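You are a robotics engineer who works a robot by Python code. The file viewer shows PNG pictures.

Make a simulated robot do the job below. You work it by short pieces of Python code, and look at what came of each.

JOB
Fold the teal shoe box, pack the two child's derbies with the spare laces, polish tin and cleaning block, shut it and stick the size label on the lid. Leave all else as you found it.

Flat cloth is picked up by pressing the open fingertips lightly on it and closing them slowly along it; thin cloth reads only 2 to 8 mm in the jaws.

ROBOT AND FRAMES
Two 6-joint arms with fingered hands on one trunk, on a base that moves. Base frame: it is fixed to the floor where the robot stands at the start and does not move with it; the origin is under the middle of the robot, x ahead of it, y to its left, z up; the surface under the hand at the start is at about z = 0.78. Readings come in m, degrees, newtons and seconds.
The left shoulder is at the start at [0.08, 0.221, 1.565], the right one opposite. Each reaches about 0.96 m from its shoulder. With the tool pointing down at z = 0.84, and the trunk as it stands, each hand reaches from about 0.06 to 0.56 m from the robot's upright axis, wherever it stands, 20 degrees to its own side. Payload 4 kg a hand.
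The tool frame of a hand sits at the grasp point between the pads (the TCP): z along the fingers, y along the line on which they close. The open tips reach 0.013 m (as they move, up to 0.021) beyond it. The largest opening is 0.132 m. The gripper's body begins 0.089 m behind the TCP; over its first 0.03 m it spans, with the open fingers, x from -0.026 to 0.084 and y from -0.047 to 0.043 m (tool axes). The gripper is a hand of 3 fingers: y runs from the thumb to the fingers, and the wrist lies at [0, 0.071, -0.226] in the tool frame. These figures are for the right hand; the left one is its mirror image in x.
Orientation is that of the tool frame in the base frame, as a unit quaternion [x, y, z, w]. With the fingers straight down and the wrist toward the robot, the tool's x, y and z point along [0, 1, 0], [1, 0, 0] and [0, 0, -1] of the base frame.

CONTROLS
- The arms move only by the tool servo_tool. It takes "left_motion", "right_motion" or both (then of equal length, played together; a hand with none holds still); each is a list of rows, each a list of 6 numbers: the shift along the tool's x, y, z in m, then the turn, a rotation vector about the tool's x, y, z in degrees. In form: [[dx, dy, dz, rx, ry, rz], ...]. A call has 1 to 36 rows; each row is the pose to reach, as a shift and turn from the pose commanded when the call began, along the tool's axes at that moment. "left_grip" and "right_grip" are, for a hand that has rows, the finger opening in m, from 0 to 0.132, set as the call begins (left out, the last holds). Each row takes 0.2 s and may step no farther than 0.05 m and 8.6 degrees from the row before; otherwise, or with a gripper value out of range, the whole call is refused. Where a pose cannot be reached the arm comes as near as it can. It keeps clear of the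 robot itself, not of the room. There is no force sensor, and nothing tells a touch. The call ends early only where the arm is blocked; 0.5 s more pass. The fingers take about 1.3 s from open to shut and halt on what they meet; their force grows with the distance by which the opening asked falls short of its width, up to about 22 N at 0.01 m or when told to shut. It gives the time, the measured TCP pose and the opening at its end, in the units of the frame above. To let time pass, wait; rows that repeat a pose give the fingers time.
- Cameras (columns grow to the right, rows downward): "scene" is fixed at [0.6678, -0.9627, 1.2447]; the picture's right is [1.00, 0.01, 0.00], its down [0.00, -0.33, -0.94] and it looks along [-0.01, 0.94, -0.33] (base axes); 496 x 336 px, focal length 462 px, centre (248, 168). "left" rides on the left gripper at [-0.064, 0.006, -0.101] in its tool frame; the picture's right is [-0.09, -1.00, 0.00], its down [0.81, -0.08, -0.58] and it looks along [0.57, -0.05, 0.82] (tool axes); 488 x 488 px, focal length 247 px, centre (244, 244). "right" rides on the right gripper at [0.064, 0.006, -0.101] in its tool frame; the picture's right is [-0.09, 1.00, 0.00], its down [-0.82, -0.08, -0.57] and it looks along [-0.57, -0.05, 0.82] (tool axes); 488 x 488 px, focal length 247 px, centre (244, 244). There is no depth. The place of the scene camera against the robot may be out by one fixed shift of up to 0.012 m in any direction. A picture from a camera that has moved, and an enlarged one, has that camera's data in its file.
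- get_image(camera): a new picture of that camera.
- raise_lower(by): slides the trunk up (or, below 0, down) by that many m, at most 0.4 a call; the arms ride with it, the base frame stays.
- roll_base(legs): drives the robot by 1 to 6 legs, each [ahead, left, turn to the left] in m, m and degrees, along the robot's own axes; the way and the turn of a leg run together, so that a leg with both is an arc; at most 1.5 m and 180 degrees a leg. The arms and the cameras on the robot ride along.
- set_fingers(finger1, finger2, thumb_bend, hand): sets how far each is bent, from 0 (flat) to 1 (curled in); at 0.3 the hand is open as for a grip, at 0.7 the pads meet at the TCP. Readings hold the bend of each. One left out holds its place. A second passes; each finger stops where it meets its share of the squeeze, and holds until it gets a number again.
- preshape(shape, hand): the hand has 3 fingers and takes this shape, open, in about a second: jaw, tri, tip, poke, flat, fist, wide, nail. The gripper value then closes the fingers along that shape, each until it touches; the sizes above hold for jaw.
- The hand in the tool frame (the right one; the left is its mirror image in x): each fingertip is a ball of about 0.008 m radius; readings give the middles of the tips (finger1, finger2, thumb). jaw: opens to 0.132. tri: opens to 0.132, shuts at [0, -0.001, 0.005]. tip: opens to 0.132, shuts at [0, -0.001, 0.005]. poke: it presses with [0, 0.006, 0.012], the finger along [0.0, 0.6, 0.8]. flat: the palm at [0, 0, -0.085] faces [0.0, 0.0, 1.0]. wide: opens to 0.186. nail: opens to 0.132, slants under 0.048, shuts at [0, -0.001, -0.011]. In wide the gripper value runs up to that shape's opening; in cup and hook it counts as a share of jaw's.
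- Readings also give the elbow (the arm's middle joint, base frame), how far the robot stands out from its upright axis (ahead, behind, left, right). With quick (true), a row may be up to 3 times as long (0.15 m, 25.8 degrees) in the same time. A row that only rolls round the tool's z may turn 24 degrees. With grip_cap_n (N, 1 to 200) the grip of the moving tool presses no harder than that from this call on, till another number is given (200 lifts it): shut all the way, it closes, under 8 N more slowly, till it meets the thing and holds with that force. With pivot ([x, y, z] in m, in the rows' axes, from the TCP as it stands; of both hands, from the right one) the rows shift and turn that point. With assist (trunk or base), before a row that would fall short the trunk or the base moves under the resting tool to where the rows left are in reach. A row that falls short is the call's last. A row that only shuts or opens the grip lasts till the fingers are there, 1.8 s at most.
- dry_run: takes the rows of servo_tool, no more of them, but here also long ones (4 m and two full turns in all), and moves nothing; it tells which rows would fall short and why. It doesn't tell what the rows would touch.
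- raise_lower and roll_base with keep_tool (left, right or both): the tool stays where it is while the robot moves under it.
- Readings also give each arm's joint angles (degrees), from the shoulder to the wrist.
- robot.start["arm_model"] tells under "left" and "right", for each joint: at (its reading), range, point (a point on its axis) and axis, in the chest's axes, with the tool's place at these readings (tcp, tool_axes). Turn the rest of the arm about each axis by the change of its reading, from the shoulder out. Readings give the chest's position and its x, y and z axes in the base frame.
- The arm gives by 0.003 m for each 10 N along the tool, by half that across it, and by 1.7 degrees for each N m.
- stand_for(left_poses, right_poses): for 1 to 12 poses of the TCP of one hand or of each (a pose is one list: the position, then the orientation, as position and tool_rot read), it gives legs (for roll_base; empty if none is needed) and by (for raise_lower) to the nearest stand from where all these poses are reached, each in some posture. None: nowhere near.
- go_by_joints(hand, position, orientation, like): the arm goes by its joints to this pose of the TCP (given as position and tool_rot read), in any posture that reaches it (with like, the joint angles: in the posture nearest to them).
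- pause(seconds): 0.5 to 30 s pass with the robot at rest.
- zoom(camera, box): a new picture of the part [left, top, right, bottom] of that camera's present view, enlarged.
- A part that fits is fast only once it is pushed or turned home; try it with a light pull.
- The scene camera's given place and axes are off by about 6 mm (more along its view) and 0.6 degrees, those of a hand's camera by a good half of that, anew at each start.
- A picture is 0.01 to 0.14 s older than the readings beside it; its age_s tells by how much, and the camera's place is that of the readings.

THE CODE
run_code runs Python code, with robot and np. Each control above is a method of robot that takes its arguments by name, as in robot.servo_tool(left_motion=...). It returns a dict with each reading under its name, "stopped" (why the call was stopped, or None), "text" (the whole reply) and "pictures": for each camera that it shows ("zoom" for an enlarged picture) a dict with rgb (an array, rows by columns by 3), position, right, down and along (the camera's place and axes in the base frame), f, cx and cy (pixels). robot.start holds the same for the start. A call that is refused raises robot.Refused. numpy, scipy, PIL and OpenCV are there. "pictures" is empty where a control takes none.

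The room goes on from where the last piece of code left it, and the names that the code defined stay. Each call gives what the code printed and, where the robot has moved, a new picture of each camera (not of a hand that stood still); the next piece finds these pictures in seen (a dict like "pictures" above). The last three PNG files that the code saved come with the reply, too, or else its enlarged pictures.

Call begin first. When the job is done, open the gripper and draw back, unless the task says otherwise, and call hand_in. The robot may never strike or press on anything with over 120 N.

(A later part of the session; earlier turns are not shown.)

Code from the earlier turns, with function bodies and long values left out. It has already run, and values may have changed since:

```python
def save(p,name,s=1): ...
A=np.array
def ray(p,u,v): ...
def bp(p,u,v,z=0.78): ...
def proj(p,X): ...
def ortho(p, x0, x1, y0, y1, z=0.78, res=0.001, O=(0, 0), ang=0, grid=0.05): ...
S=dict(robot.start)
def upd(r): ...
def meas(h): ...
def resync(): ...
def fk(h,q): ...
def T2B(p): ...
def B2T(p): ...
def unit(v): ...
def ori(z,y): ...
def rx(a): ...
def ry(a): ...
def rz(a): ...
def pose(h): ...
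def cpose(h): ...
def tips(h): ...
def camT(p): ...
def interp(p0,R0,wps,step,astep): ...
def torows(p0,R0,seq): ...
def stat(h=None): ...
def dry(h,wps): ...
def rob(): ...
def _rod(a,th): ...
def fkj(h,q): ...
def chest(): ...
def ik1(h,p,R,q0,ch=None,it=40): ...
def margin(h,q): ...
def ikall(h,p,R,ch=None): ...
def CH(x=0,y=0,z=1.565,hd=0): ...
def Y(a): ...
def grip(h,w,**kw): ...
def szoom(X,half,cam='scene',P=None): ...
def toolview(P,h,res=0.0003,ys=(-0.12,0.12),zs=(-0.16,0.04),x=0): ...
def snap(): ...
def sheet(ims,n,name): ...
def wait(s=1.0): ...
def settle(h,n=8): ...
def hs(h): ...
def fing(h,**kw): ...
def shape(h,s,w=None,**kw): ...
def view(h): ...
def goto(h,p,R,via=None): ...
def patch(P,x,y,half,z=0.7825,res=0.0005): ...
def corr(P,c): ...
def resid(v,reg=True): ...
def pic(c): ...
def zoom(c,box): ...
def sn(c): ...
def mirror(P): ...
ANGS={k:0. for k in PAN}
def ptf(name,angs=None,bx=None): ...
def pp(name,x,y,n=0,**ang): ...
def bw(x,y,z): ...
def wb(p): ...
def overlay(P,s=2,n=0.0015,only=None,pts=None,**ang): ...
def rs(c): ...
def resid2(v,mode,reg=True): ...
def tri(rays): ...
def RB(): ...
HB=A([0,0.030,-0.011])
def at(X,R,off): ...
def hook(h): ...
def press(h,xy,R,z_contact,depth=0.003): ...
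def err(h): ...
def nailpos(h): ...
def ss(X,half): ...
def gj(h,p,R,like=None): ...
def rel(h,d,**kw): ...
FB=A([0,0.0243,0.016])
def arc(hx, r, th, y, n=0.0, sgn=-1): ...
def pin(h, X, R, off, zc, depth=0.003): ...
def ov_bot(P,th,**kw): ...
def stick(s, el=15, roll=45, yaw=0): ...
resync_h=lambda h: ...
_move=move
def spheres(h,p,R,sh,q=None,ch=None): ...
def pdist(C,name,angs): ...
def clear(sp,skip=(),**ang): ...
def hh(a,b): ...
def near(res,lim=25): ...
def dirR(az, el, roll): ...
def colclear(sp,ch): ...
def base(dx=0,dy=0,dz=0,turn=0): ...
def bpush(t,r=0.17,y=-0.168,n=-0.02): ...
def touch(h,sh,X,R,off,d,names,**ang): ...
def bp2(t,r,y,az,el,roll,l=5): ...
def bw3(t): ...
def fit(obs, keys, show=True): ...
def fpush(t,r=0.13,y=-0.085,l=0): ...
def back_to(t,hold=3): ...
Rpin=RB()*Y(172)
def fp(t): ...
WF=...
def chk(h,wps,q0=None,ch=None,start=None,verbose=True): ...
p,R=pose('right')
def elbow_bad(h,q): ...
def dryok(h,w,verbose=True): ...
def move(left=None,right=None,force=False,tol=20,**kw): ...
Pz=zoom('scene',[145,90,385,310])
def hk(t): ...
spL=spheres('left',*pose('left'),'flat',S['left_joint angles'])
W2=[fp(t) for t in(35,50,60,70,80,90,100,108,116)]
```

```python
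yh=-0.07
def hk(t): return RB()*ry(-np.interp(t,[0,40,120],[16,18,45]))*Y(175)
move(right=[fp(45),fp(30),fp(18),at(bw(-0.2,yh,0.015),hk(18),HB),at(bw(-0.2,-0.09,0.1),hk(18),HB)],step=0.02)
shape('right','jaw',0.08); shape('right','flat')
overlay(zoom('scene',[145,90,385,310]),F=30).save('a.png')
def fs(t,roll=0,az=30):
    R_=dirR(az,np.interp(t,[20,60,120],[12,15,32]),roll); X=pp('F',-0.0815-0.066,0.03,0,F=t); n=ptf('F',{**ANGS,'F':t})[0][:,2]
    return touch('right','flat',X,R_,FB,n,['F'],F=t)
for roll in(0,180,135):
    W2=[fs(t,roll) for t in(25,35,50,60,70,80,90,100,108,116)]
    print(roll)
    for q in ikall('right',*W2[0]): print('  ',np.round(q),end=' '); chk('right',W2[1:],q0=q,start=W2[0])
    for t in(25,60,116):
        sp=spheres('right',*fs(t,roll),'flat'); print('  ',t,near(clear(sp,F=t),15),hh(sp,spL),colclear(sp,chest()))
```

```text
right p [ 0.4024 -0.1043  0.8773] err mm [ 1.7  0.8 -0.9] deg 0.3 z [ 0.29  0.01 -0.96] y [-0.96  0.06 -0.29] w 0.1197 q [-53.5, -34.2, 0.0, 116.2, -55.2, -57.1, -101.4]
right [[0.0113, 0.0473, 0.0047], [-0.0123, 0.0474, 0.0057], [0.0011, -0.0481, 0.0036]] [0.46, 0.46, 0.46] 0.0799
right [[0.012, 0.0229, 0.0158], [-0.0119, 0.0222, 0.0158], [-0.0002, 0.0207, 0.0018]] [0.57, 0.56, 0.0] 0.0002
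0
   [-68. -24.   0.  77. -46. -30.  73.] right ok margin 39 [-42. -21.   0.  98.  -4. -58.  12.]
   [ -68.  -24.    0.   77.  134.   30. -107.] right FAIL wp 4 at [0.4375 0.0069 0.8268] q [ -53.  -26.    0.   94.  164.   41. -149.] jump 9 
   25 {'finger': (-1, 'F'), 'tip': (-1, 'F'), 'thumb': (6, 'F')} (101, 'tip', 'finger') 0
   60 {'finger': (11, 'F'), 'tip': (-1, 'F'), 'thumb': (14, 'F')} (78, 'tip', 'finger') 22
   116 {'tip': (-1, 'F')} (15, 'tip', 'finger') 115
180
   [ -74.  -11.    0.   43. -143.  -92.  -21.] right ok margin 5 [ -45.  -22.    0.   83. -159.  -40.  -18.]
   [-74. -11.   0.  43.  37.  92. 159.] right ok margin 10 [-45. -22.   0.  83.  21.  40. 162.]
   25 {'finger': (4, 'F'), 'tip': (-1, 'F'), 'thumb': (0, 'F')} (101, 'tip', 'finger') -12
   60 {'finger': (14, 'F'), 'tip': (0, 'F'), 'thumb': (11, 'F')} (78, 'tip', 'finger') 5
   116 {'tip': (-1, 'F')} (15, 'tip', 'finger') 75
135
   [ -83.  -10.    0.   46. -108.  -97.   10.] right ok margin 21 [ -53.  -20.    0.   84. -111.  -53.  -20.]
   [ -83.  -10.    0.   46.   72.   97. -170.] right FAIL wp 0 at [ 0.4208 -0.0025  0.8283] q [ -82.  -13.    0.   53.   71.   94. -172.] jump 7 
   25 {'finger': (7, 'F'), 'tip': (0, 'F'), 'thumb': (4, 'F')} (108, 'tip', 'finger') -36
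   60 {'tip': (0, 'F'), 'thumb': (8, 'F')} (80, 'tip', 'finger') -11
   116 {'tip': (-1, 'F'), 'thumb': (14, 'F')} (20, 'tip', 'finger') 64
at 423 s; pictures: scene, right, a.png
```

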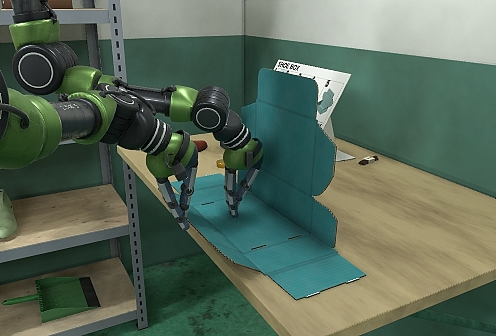

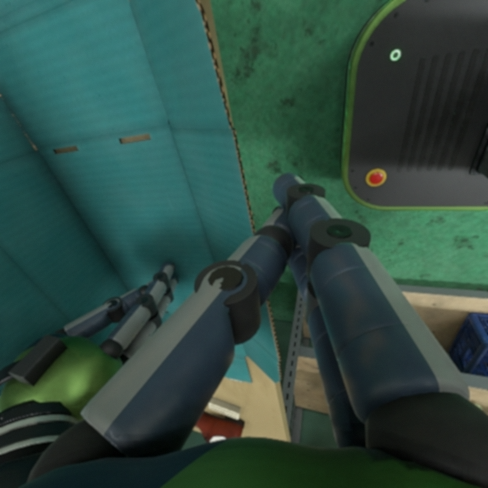

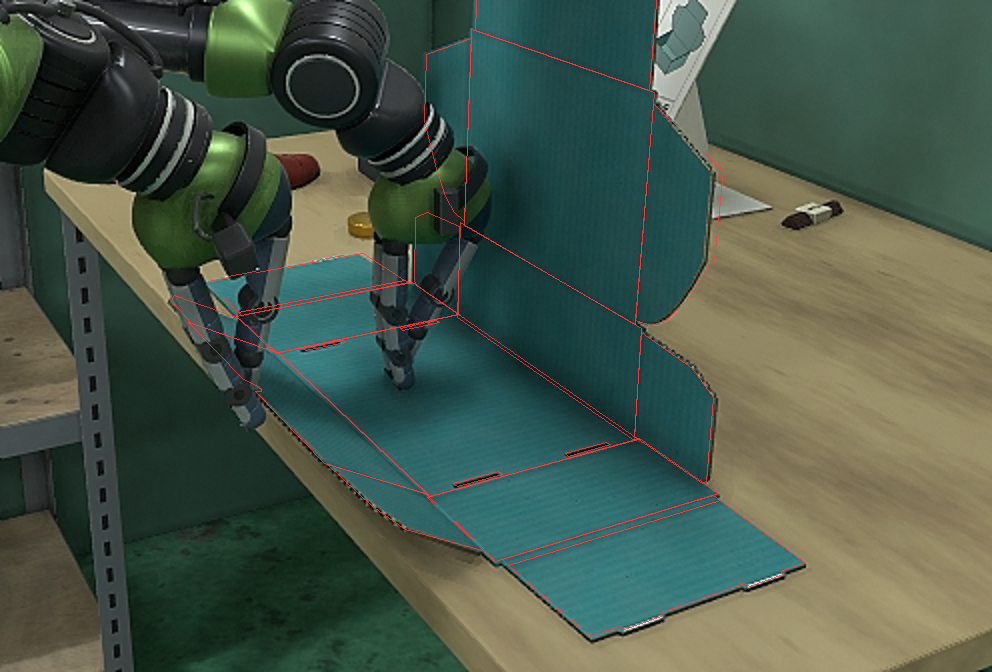

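```python
ANGS.update(F=30)
def fs(t,roll=0,az=36):
    R_=dirR(az,np.interp(t,[20,60,120],[12,15,32]),roll); X=pp('F',-0.0815-0.066,0.035,0,F=t); n=ptf('F',{**ANGS,'F':t})[0][:,2]
    return touch('right','flat',X,R_,FB,n,['F'],F=t)
X0=bw(-0.185,-0.02,0.1)
w=[at(X0,dirR(30,50,170),FB)]+[at(X0,dirR(40,30,r),FB) for r in(135,90,45,0)]+[at(bw(-0.185,0.01,0.02),dirR(36,12,0),FB),fs(26)]
print(chk('right',w)); print([hh(spheres('right',*x,'flat'),spL) for x in w]); print([near(clear(spheres('right',*x,'flat')),15) for x in w]); print(dryok('right',w))
```

```text
right ok margin 25 [-60. -25.   0.  78. -38. -22.  55.]
(True, array([-60.42  , -24.5453,   0.    ,  77.5654, -38.2977, -22.2919,  54.5676]))
[(82, 'palm', 'forearm'), (126, 'tip', 'forearm'), (123, 'tip', 'forearm'), (127, 'tip', 'forearm'), (135, 'finger', 'forearm'), (140, 'tip', 'finger'), (100, 'tip', 'finger')]
[{}, {}, {}, {}, {}, {}, {'finger': (5, 'F'), 'tip': (4, 'F'), 'thumb': (12, 'F')}]
True
at 423 s; pictures: scene
```

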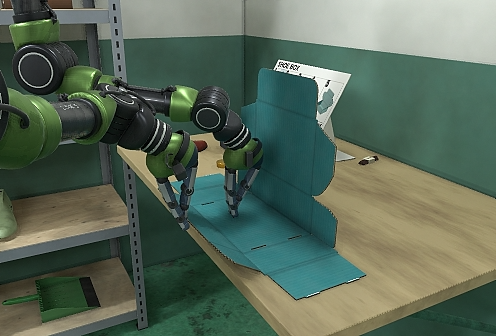

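```python
move(right=w[:-1]); 
p,R=cpose('left'); move(left=(p-A([0,0,0.002]),R),track=True)
move(right=[fs(t) for t in(26,35,45,55,65,75,85,95,105)],step=0.008,astep=4); hs('right'); print(err('left'))
overlay(zoom('scene',[145,90,385,310]),F=105).save('a.png')
```

```text
right p [ 0.3652 -0.0126  0.7781] err mm [ 0.7  3.1 -1.5] deg 0.2 z [ 0.78  0.6  -0.21] y [0.16 0.13 0.98] w 0.0002 q [-75.9, -29.0, 0.0, 79.2, -52.3, -29.0, 80.3]
left p [0.5708 0.022  0.8077] err mm [ 2.9 -2.1  7.7] deg 0.1 z [ 0. -0. -1.] y [-0.99  0.13 -0.  ] w 0.0 q [-29.8, 0.1, 0.0, 82.5, -19.4, -46.3, -149.0]
right p [0.4635 0.0099 0.8362] err mm [-1.6  0.3  0.9] deg 0.4 z [ 0.7   0.54 -0.47] y [0.37 0.28 0.88] w 0.0002 q [-40.4, -23.9, 0.0, 98.6, -0.9, -52.6, 3.0]
right [[0.0112, 0.0222, 0.016], [-0.0129, 0.0207, 0.0166], [-0.0002, 0.0207, 0.0018]] [0.57, 0.58, 0.0] 0.0002
[ 3.0594 -2.3084  7.7   ]
at 435 s; pictures: scene, right, a.png
```

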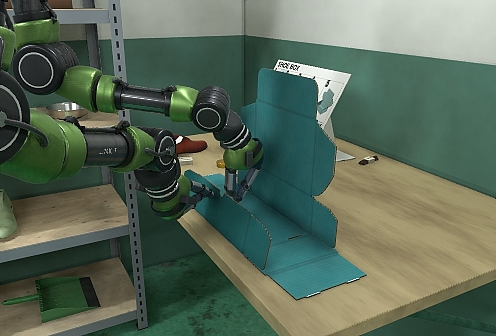

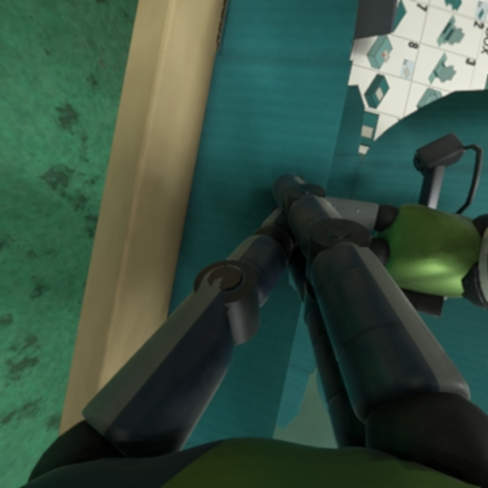

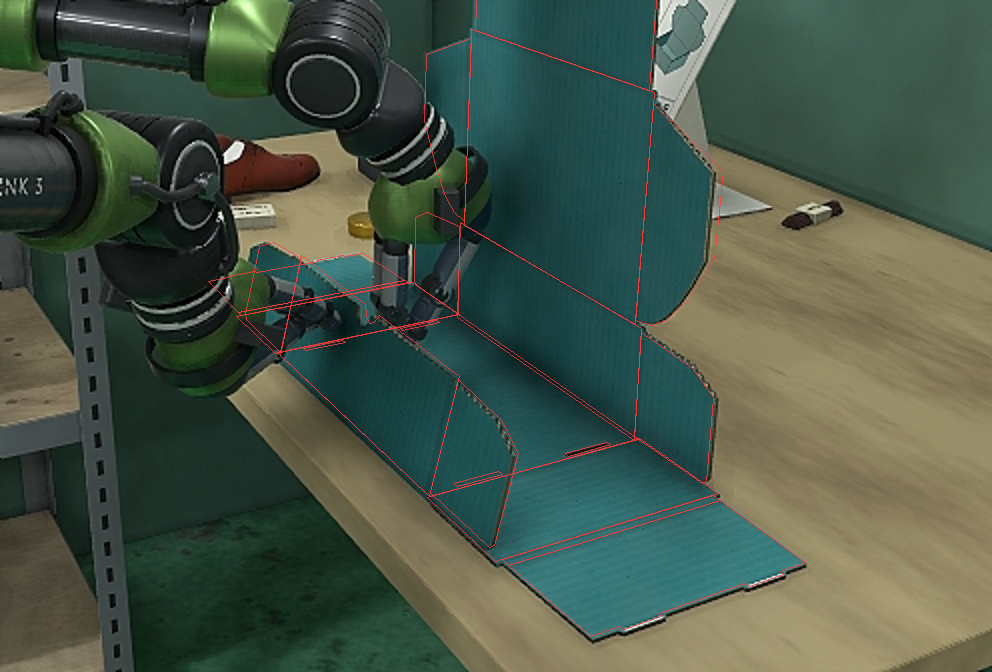

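```python
move(right=[fs(t) for t in(110,116)],step=0.006,track=True); wait(6)
Pa=szoom(bw(-0.06,-0.17,0.04),0.12)
move(right=[fs(t) for t in(105,90,75,65)],step=0.015,track=True); wait(2)
Pb=szoom(bw(-0.06,-0.17,0.04),0.12)
sheet([overlay(Pa,F=116),overlay(Pb,F=90)],2,'a.png')
```

```text
right p [0.4767 0.0086 0.8367] err mm [-1.6 -0.9  2. ] deg 0.3 z [ 0.68  0.53 -0.51] y [0.4  0.32 0.86] w 0.0002 q [-38.4, -21.6, 0.0, 98.5, -0.3, -57.7, 0.6]
right p [0.424  0.0087 0.8172] err mm [-0.5 -1.5  1. ] deg 0.4 z [ 0.76  0.58 -0.29] y [0.23 0.17 0.96] w 0.0002 q [-52.1, -27.6, 0.0, 90.4, -15.4, -31.3, 25.6]
at 446 s; pictures: scene, right, a.png
```

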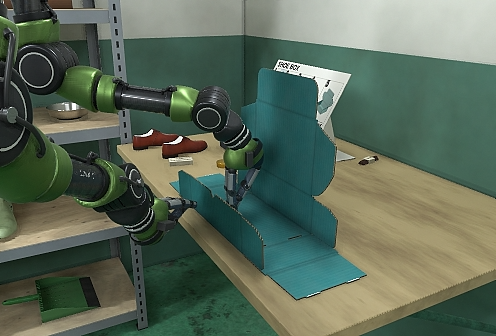

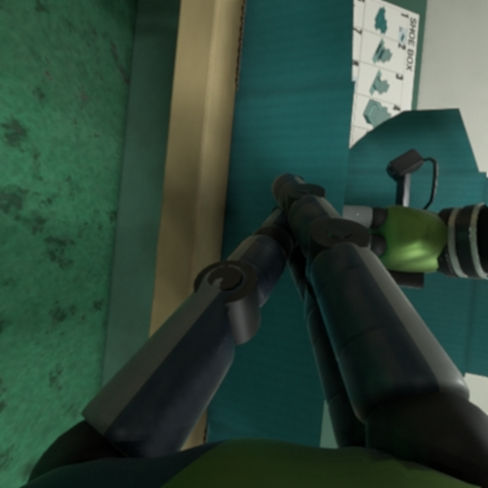

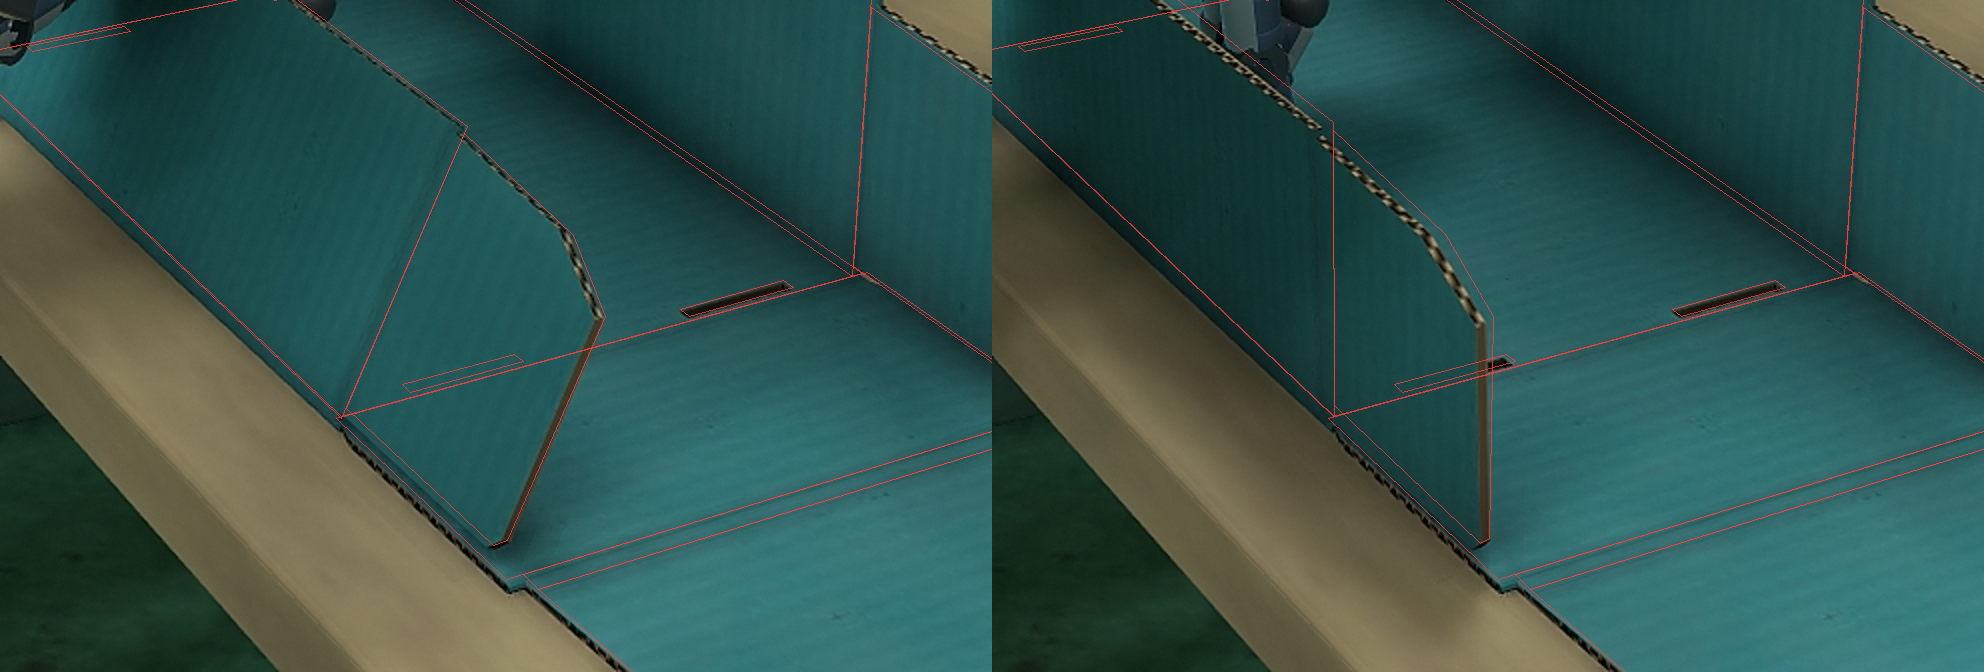

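```python
ANGS.update(F=88,fR=5)
def ear(h,name,t,az,el=27,roll=0,r=0.056,zz=0.028):
    s=1 if name[-1]=='L' else -1; sx=-1 if name[1]=='F' else 1
    R_=dirR(az,el,roll); X=pp(name,sx*(0.0815+zz),s*(0.1245+r),0,**{name:t}); n=ptf(name,{**ANGS,name:t})[0][:,2]
    return touch(h,'flat',X,R_,FB,n,[name],**{name:t})
def earF(h,t):
    s=1 if h=='left' else -1
    return ear(h,'eF'+('L' if s==1 else 'R'),t,-s*np.interp(t,[0,60,115],[55,70,88]))
def earB(h,t):
    s=1 if h=='left' else -1
    return ear(h,'eB'+('L' if s==1 else 'R'),t,-s*np.interp(t,[0,60,115],[100,98,92]))
TS=(-12,0,15,30,45,60,75,90,103,115)
w0=[at(bw(-0.17,-0.1,0.04),dirR(45,25,0),FB),at(bw(-0.13,-0.18,0.035),dirR(55,27,0),FB)]
WE=[earF('right',t) for t in TS]
ok,q=chk('right',w0+WE)
print([near(clear(spheres('right',*earF('right',t),'flat'),eFR=t),10) for t in(0,45,90,115)])
w1=[earF('right',100),at(bw(-0.03,-0.17,0.035),dirR(88,27,0),FB),at(bw(0.0,-0.235,0.04),dirR(90,27,0),FB),at(bw(0.115,-0.235,0.035),dirR(98,27,0),FB)]
WEB=[earB('right',t) for t in TS]
chk('right',w1+WEB,q0=q,start=WE[-1])
print([near(clear(spheres('right',*earB('right',t),'flat'),eFR=90,eBR=t),10) for t in(0,45,90,115)])
```

```text
right FAIL wp 0 at [ 0.3822 -0.1305  0.8047] q [ 20. -36.   0.  97.  28. -54. -82.] jump 19 elbow
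[{'tip': (0, 'eFR')}, {'tip': (-1, 'eFR')}, {'tip': (0, 'eFR')}, {'tip': (-1, 'eFR')}]
right FAIL wp 3 at [ 0.6331 -0.2657  0.8031] q [  24.   33.    0.   25.   20.  -70. -128.] jump 5 
[{'finger': (2, 'eBR'), 'tip': (0, 'eBR')}, {'tip': (0, 'eBR')}, {'tip': (0, 'eBR')}, {'tip': (-1, 'eBR')}]
at 446 s; pictures: none, as the robot has not moved
```

```python
def earF(h,t):
    s=1 if h=='left' else -1
    return ear(h,'eF'+('L' if s==1 else 'R'),t,-s*np.interp(t,[0,60,115],[78,82,88]))
w0=[at(bw(-0.15,0.0,0.13),dirR(36,27,0),FB),at(bw(-0.07,-0.1,0.135),dirR(50,30,0),FB),at(bw(-0.06,-0.17,0.13),dirR(75,27,0),FB),at(bw(-0.125,-0.19,0.12),dirR(78,27,0),FB),at(bw(-0.125,-0.19,0.035),dirR(78,27,0),FB)]
WE=[earF('right',t) for t in TS]
for cz in(1.49,1.43):
    ch=CH(0.098,-0.005,cz); q0=ik1('right',*pose('right'),S['right_joint angles'],ch)[0]
    ok,q=chk('right',w0+WE+w1+WEB,q0=q0,ch=ch)
print([near(clear(spheres('right',*x,'flat')),10) for x in w0],[hh(spheres('right',*x,'flat'),spL)[0] for x in w0+WE])
```

```text
right FAIL wp 18 at [ 0.6331 -0.2657  0.8031] q [  24.   47.    0.    2.   23.  -56. -134.] jump 28 
right FAIL wp 18 at [ 0.6924 -0.2638  0.8006] q [  20.   37.    0.   31.   19.  -80. -125.] jump 9 
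[{}, {}, {}, {}, {}] [86, 102, 164, 205, 215, 198, 199, 197, 191, 183, 169, 154, 139, 128, 118]
at 446 s; pictures: none, as the robot has not moved
```

```python
for st_ in((0.13,-0.08,1.43),(0.12,-0.11,1.43),(0.15,-0.12,1.45)):
    ch=CH(*st_); q0=ik1('right',*w0[1],[-20,-10,0,100,10,-70,-40],ch)[0]
    print(st_,np.round(q0)); ok,q=chk('right',w0[2:]+WE+w1+WEB,q0=q0,ch=ch,start=w0[1])
    print(np.round(ik1('left',*pose('left'),S['left_joint angles'],ch)[0]))
```

```text
(0.13, -0.08, 1.43) [-15. -31.   0. 125.  12. -78. -38.]
right FAIL wp 1 at [ 0.4423 -0.226   0.8856] q [  24.  -24.    0.  117.   22.  -98. -101.] jump 5 elbow
[ -20.  -10.    0.  103.  -10.  -54. -164.]
(0.12, -0.11, 1.43) [-22. -28.   0. 123.  10. -78. -30.]
right ok margin 20 [ -3.   7.   0.  73.  23. -81. -95.]
[ -14.  -10.    0.  103.   -5.  -53. -172.]
(0.15, -0.12, 1.45) [-29. -31.   0. 122.   8. -72. -24.]
right ok margin 25 [ -4.   3.   0.  74.  24. -78. -95.]
[ -14.  -15.    0.  103.   -5.  -49. -172.]
at 446 s; pictures: none, as the robot has not moved
```

```python
def unpin(h,up=0.15):
    p,R=cpose(h); pm=pose(h)[0]
    move(**{h:(A([p[0],p[1],pm[2]+0.01]),R)},track=True,step=0.005,quiet=True)
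    move(**{h:(A([p[0],p[1],pm[2]+up]),R)},quiet=True)
move(right=[at(bw(-0.16,0.02,0.06),dirR(36,20,0),FB),at(bw(-0.15,-0.02,0.19),dirR(36,27,0),FB)])
unpin('left',0.17)
Rpin=RB()*Y(-150)
move(left=at([0.51,0.1,0.97],Rpin,FB))
base(0.03,-0.105,-0.05)
move(left=at(bw(-0.005,0.0,0.15),Rpin,FB))
wp=at(bw(-0.005,0.0,0.011),Rpin,FB); print(near(clear(spheres('left',*wp,'flat')),30)); chk('left',wp)
pin('left',bw(-0.005,0.0,0),Rpin,FB,0.791,0.005)
overlay(zoom('scene',[145,90,385,310])).save('a.png')
```

```text
right p [ 0.3969 -0.0456  0.9548] err mm [ 0.1  1.8 -0.8] deg 0.4 z [ 0.7   0.55 -0.46] y [0.36 0.28 0.89] w 0.0002 q [-41.3, -42.0, 0.0, 127.4, -1.5, -62.5, 3.8]
left p [0.531  0.1153 0.9863] err mm [0.4 2.5 0.3] deg 0.2 z [ 0.  0. -1.] y [-0.85 -0.53 -0.  ] w 0.0 q [-25.4, -6.7, 0.0, 119.8, -32.8, -88.7, -129.3]
None
None
robot T [ 0.1302 -0.1077] 0.3000000000000007 chest z 1.4389
left p [0.5811 0.0048 0.9425] err mm [-0.7 -0.4 -3.5] deg 0.4 z [-0.01 -0.   -1.  ] y [-0.85 -0.53  0.01] w 0.0 q [-25.0, -3.1, 0.0, 117.5, -32.4, -89.9, -130.4]
{'finger': (23, 'bot'), 'tip': (0, 'bot'), 'thumb': (14, 'bot'), 'palm': (22, 'lid'), 'cuff': (28, 'lid')}
left ok margin 30 [ -24.   -5.    0.   96.  -34.  -70. -118.]
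left pin err [ 0.9 -0.9  4.1] [0.7908 0.7896 0.8048]
at 459 s; pictures: scene, right, left, a.png
```

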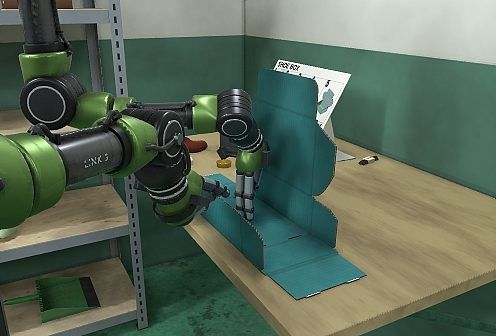

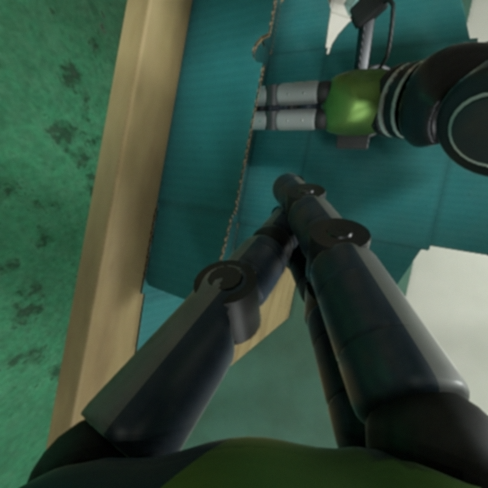

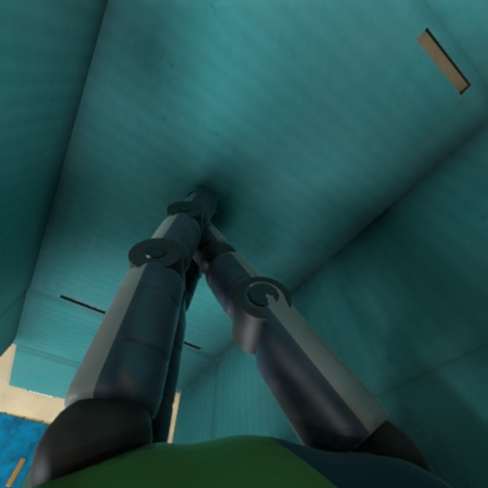

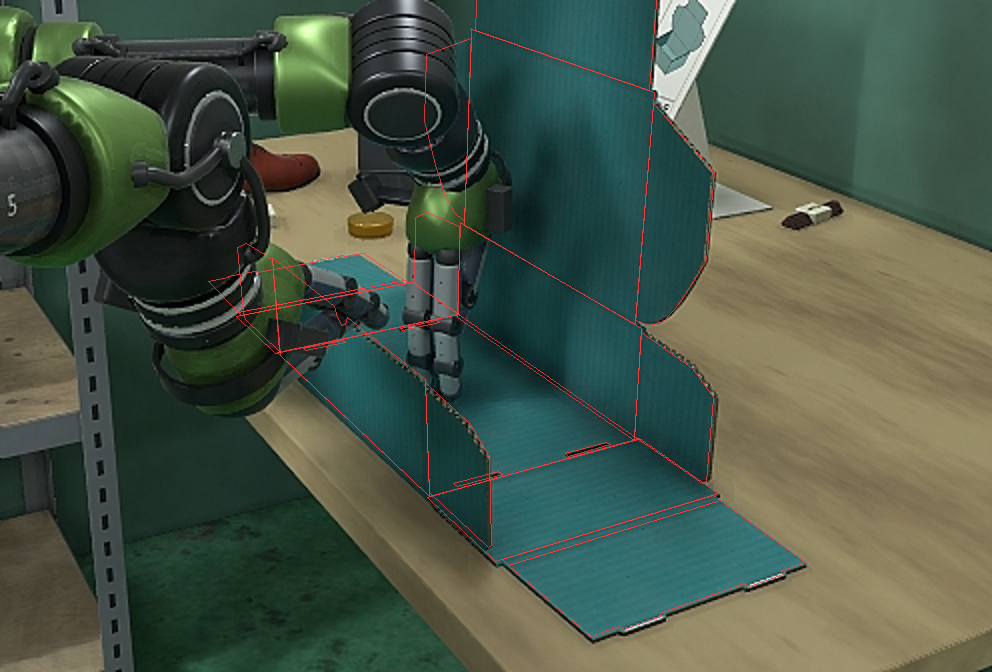

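```python
w0=[at(bw(-0.07,-0.13,0.14),dirR(50,30,0),FB),at(bw(-0.06,-0.17,0.13),dirR(75,27,0),FB),at(bw(-0.125,-0.19,0.12),dirR(78,27,0),FB),at(bw(-0.125,-0.19,0.035),dirR(78,27,0),FB)]
move(right=w0)
move(right=[earF('right',t) for t in TS],step=0.008,astep=4); wait(4)
Pa=pic('right'); Pb=szoom(bw(0,-0.12,0.04),0.16)
move(right=[earF('right',100),earF('right',80),at(bw(-0.02,-0.19,0.035),dirR(88,27,0),FB),at(bw(0.0,-0.235,0.06),dirR(90,35,0),FB)],step=0.02)
sheet([overlay(Pa,eFR=115),overlay(pic('right'),eFR=89)],2,'a.png')
```

```text
right hand would fall short: row 3, 4 (row 3: the arm would meet the robot's body; short by 0.009 m and 0.0 degrees; another posture of the arm reaches the last pose; with assist the robot looks for a place from which the rows are in reach)
Traceback (most recent call last):
  File "code82", line 3, in <module>
    move(right=w0)
    ~~~~^^^^^^^^^^
  File "code71", line 18, in move
    if not dryok(h,w): raise RuntimeError('dry run fails')
                       ^^^^^^^^^^^^^^^^^^^^^^^^^^^^^^^^^^^
RuntimeError: dry run fails
at 459 s; pictures: scene
```

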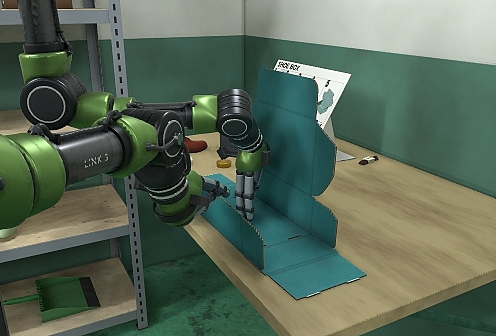

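```python
def earF(h,t):
    s=1 if h=='left' else -1
    return ear(h,'eF'+('L' if s==1 else 'R'),t,-s*np.interp(t,[0,60,115],[88,86,88]))
w0=[at(bw(-0.06,-0.13,0.14),dirR(55,30,0),FB),at(bw(-0.05,-0.17,0.13),dirR(88,27,0),FB),at(bw(-0.115,-0.19,0.11),dirR(88,27,0),FB),at(bw(-0.115,-0.185,0.035),dirR(88,27,0),FB)]
print([near(clear(spheres('right',*x,'flat')),10) for x in w0])
move(right=w0)
move(right=[earF('right',t) for t in TS[1:]],step=0.008,astep=4); wait(4)
Pa=pic('right')
move(right=[earF('right',100),earF('right',80),at(bw(-0.02,-0.19,0.035),dirR(88,27,0),FB),at(bw(0.0,-0.235,0.06),dirR(90,35,0),FB)],step=0.02)
sheet([overlay(Pa,eFR=115),overlay(pic('right'),eFR=89)],2,'a.png')
```

```text
[{}, {}, {}, {}]
right p [ 0.4559 -0.2204  0.7994] err mm [-0.7  0.7 -1.2] deg 0.2 z [ 0.01  0.89 -0.46] y [0.   0.46 0.89] w 0.0002 q [14.0, -17.1, 0.0, 95.5, 22.5, -84.5, -106.8]
right p [ 0.5468 -0.1485  0.797 ] err mm [ 3.3 -1.5 -0.1] deg 0.2 z [ 0.    0.89 -0.45] y [0.   0.45 0.89] w 0.0002 q [-1.8, -4.5, 0.0, 83.9, 23.4, -79.6, -92.1]
right p [ 0.5721 -0.2686  0.8301] err mm [-1.9  0.8  0.8] deg 0.4 z [-0.02  0.82 -0.58] y [-0.02  0.58  0.82] w 0.0002 q [13.0, -0.5, 0.0, 89.3, 14.4, -92.1, -104.4]
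at 473 s; pictures: scene, right, a.png
```

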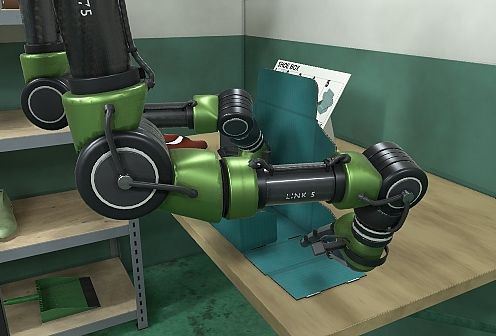

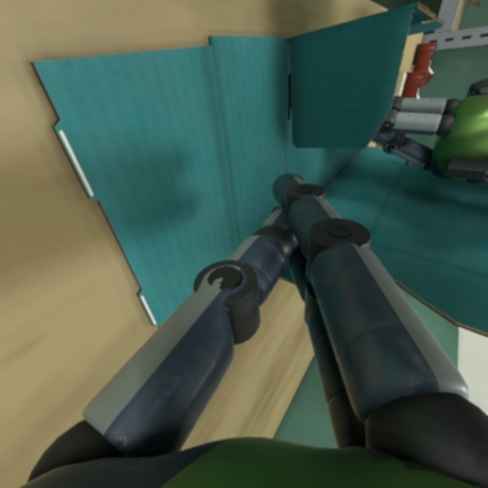

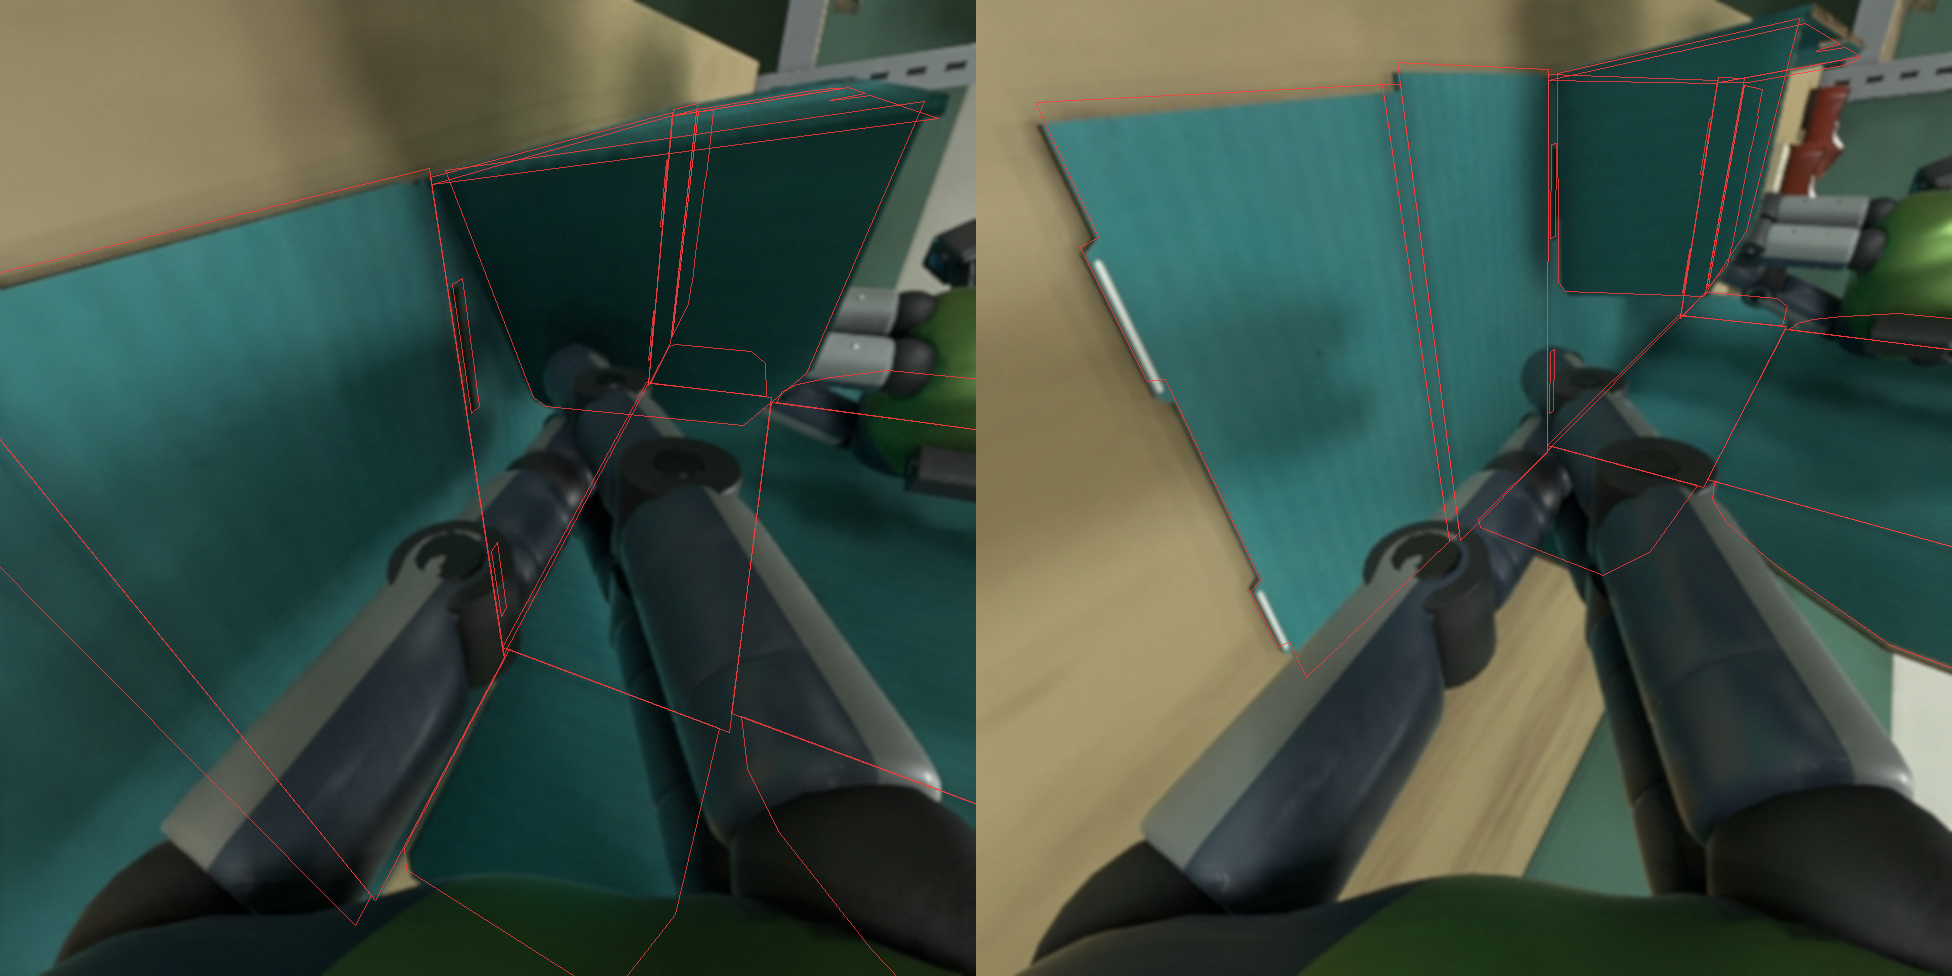

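```python
ANGS.update(eFR=89)
move(right=[at(bw(0.12,-0.24,0.04),dirR(98,27,0),FB),at(bw(0.118,-0.185,0.032),dirR(100,27,0),FB)])
move(right=[earB('right',t) for t in TS[1:]],step=0.008,astep=4); wait(4)
Pa=pic('right')
move(right=[earB('right',100),earB('right',80),at(bw(0.025,-0.19,0.035),dirR(92,27,0),FB),at(bw(0.02,-0.235,0.08),dirR(90,35,0),FB)],step=0.02)
sheet([overlay(Pa,eBR=115),overlay(pic('right'),eBR=89)],2,'a.png')
```

```text
right p [ 0.6935 -0.215   0.7977] err mm [-1.2 -1.4  0.1] deg 0.1 z [-0.18  0.87 -0.46] y [-0.09  0.45  0.89] w 0.0002 q [5.8, 30.7, 0.0, 35.7, 22.6, -74.8, -115.0]
right p [ 0.5964 -0.1458  0.7966] err mm [-0.1 -0.4  0.5] deg 0.3 z [-0.06  0.89 -0.45] y [-0.03  0.45  0.89] w 0.0002 q [-1.9, 5.6, 0.0, 72.3, 23.5, -79.8, -96.5]
right p [ 0.5943 -0.2674  0.8485] err mm [ 0.4  1.4 -0.8] deg 0.3 z [-0.02  0.82 -0.57] y [-0.02  0.57  0.82] w 0.0002 q [12.3, 2.7, 0.0, 88.5, 14.8, -94.7, -103.0]
at 486 s; pictures: scene, right, a.png
```

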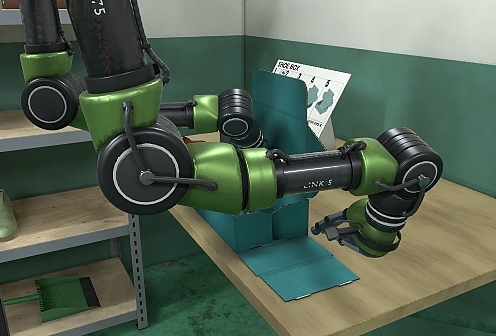

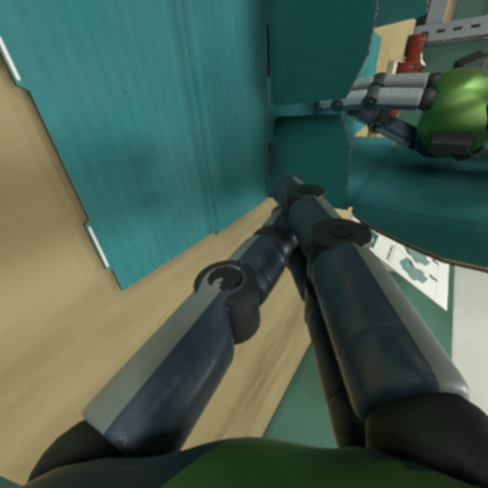

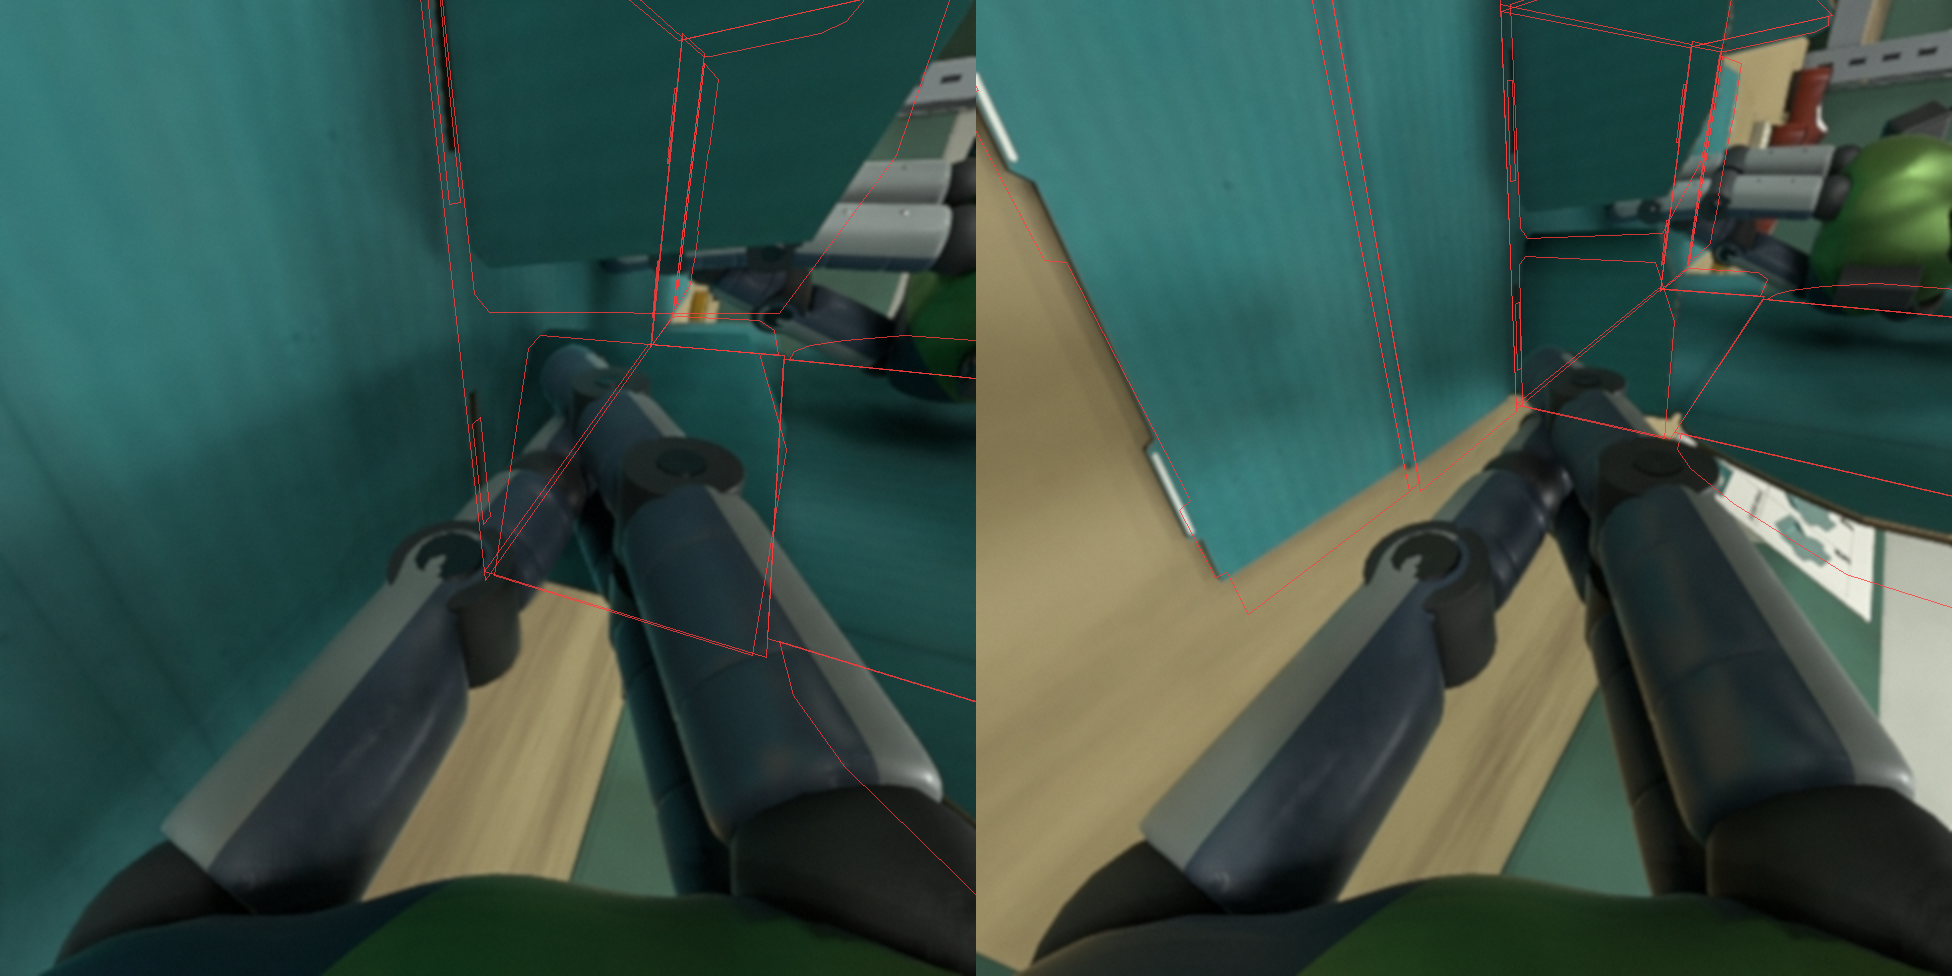

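```python
ANGS.update(eBR=89)
move(right=[at(bw(-0.03,-0.25,0.2),dirR(80,45,30),FB),at(bw(-0.03,-0.25,0.32),dirR(50,35,90),FB)])
Pz=zoom('scene',[165,55,405,310]); overlay(Pz).save('a.png')
Pz2=szoom(bw(0,-0.16,0.04),0.17); overlay(Pz2).save('b.png')
```

```text
right FAIL wp 1 at [ 0.5546 -0.2836  1.1092] q [  17.  -24.    0.  147.   23.  -63. -136.] jump 5 
Traceback (most recent call last):
  File "code85", line 3, in <module>
    move(right=[at(bw(-0.03,-0.25,0.2),dirR(80,45,30),FB),at(bw(-0.03,-0.25,0.32),dirR(50,35,90),FB)])
    ~~~~^^^^^^^^^^^^^^^^^^^^^^^^^^^^^^^^^^^^^^^^^^^^^^^^^^^^^^^^^^^^^^^^^^^^^^^^^^^^^^^^^^^^^^^^^^^^^^
  File "code71", line 17, in move
    chk(h,w); raise RuntimeError('path not reachable')
              ^^^^^^^^^^^^^^^^^^^^^^^^^^^^^^^^^^^^^^^^
RuntimeError: path not reachable
at 486 s; pictures: none, as the robot has not moved
```

```python
move(right=[at(bw(0.03,-0.25,0.16),dirR(95,40,20),FB)])
Pr=pic('right'); overlay(Pr).save('a.png')
Pz=zoom('scene',[165,55,405,310]); overlay(Pz).save('b.png')
```

```text
right p [ 0.6154 -0.2832  0.9322] err mm [ 0.4 -1.  -0.6] deg 0.4 z [-0.09  0.76 -0.65] y [-0.41  0.56  0.72] w 0.0002 q [12.4, 4.5, 0.0, 102.0, 14.9, -97.4, -120.1]
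at 488 s; pictures: scene, right, a.png, b.png
```

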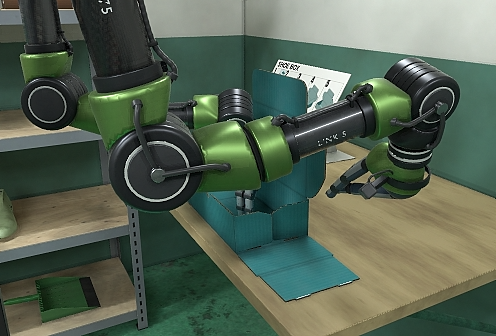

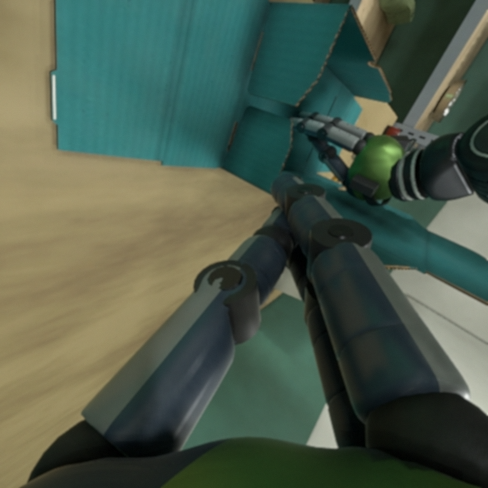

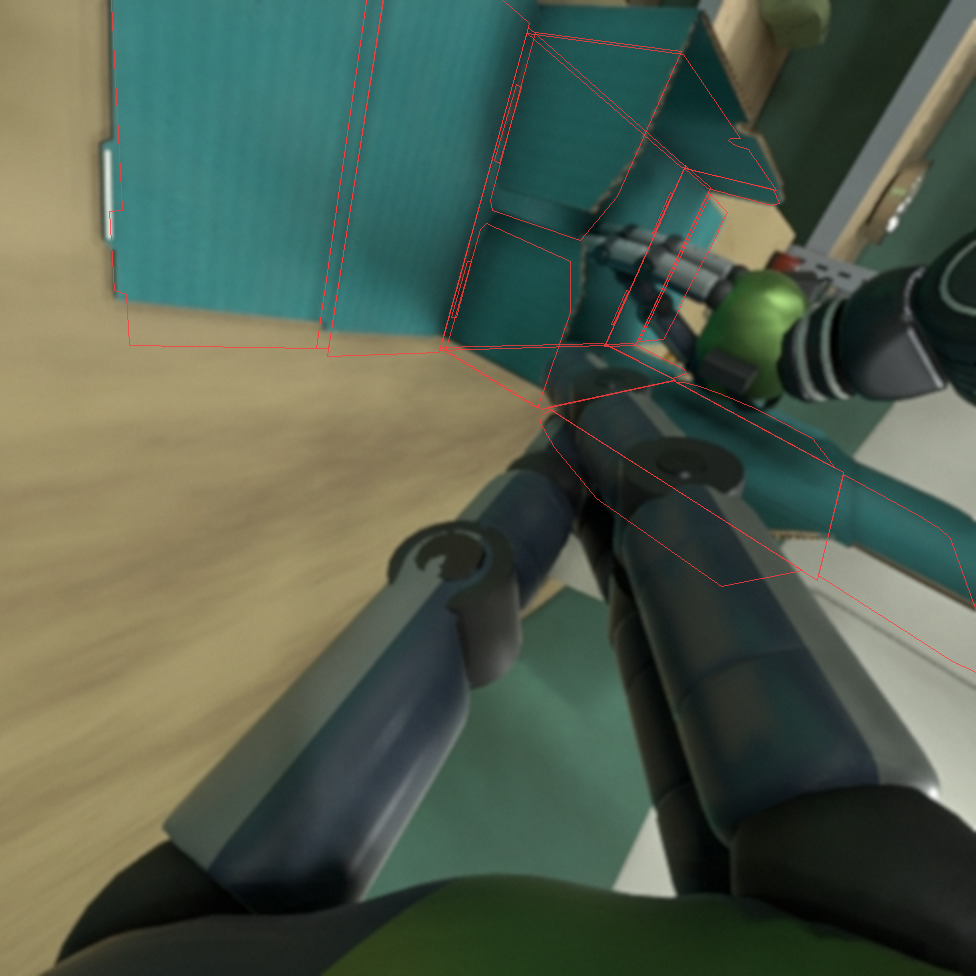

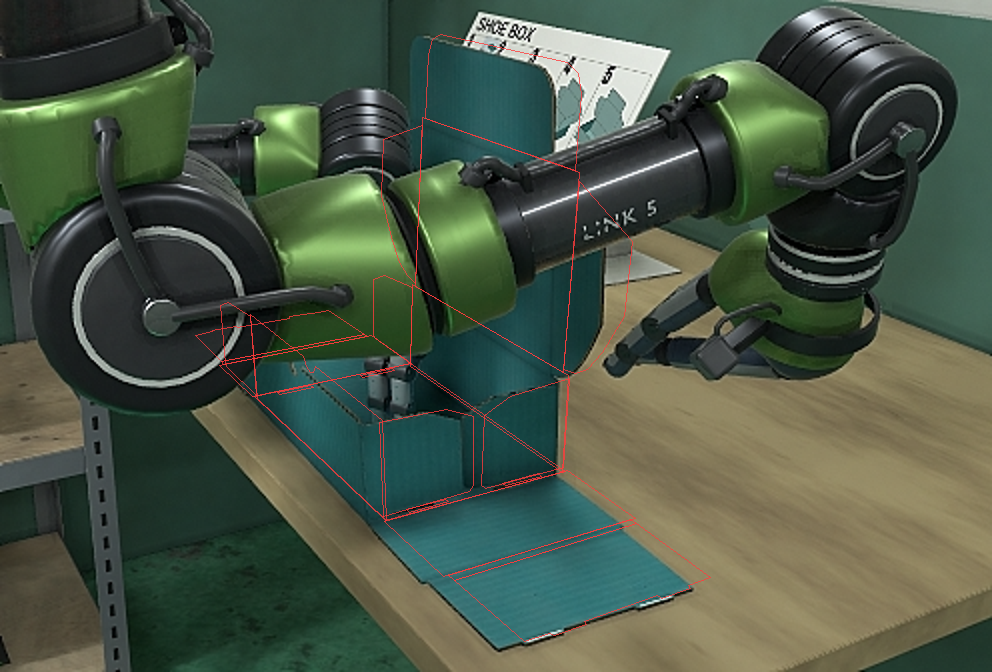

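```python
fit([(Pz,2,(692,589),'IR',(0.076,-0.2995)),(Pz,2,(497,648),'IR',(-0.076,-0.2995)),(Pz,2,(420,582),'SR',(-0.083,-0.212)),(Pz,2,(367,421),'F',(-0.164,-0.1245)),(Pz,2,(554,378),'B',(0.165,-0.1245)),
(Pr,2,(115,298),'IR',(0.076,-0.2995)),(Pr,2,(326,330),'SR',(0.083,-0.212)),(Pr,2,(444,337),'SR',(0.083,-0.127)),(Pr,2,(700,9),'F',(-0.164,-0.1245)),(Pr,2,(782,199),'eFL',(-0.147,0.2025)),(Pr,2,(852,544),'lid',(0.325,-0.1175)),(Pz,2,(417,38),'tuck',(0.398,0.103)),(Pz,2,(602,338),'fR',(0.236,-0.191)),(Pr,2,(777,536),'fR',(0.292,-0.191))],['x','y','a','F','B','lid','fR'])
sheet([overlay(Pr),overlay(Pz)],2,'a.png')
```

```text
{'x': 556.6, 'y': -8.3, 'a': 0.3, 'F': 87.7, 'B': 92.2, 'lid': -1.7, 'fR': 8.3} res mm [ 0.6 -0.6  1.8  1.6  1.9  1.  -2.6  1.8  0.1  2.2  0.8 -0.3 -0.3 -1.6 -2.5 -3.   1.   0.8 -6.3 -0.8 -0.9  0.4 -1.3  1.1 -2.6 -9.8 -4.8 -2.2]
at 488 s; pictures: a.png
```

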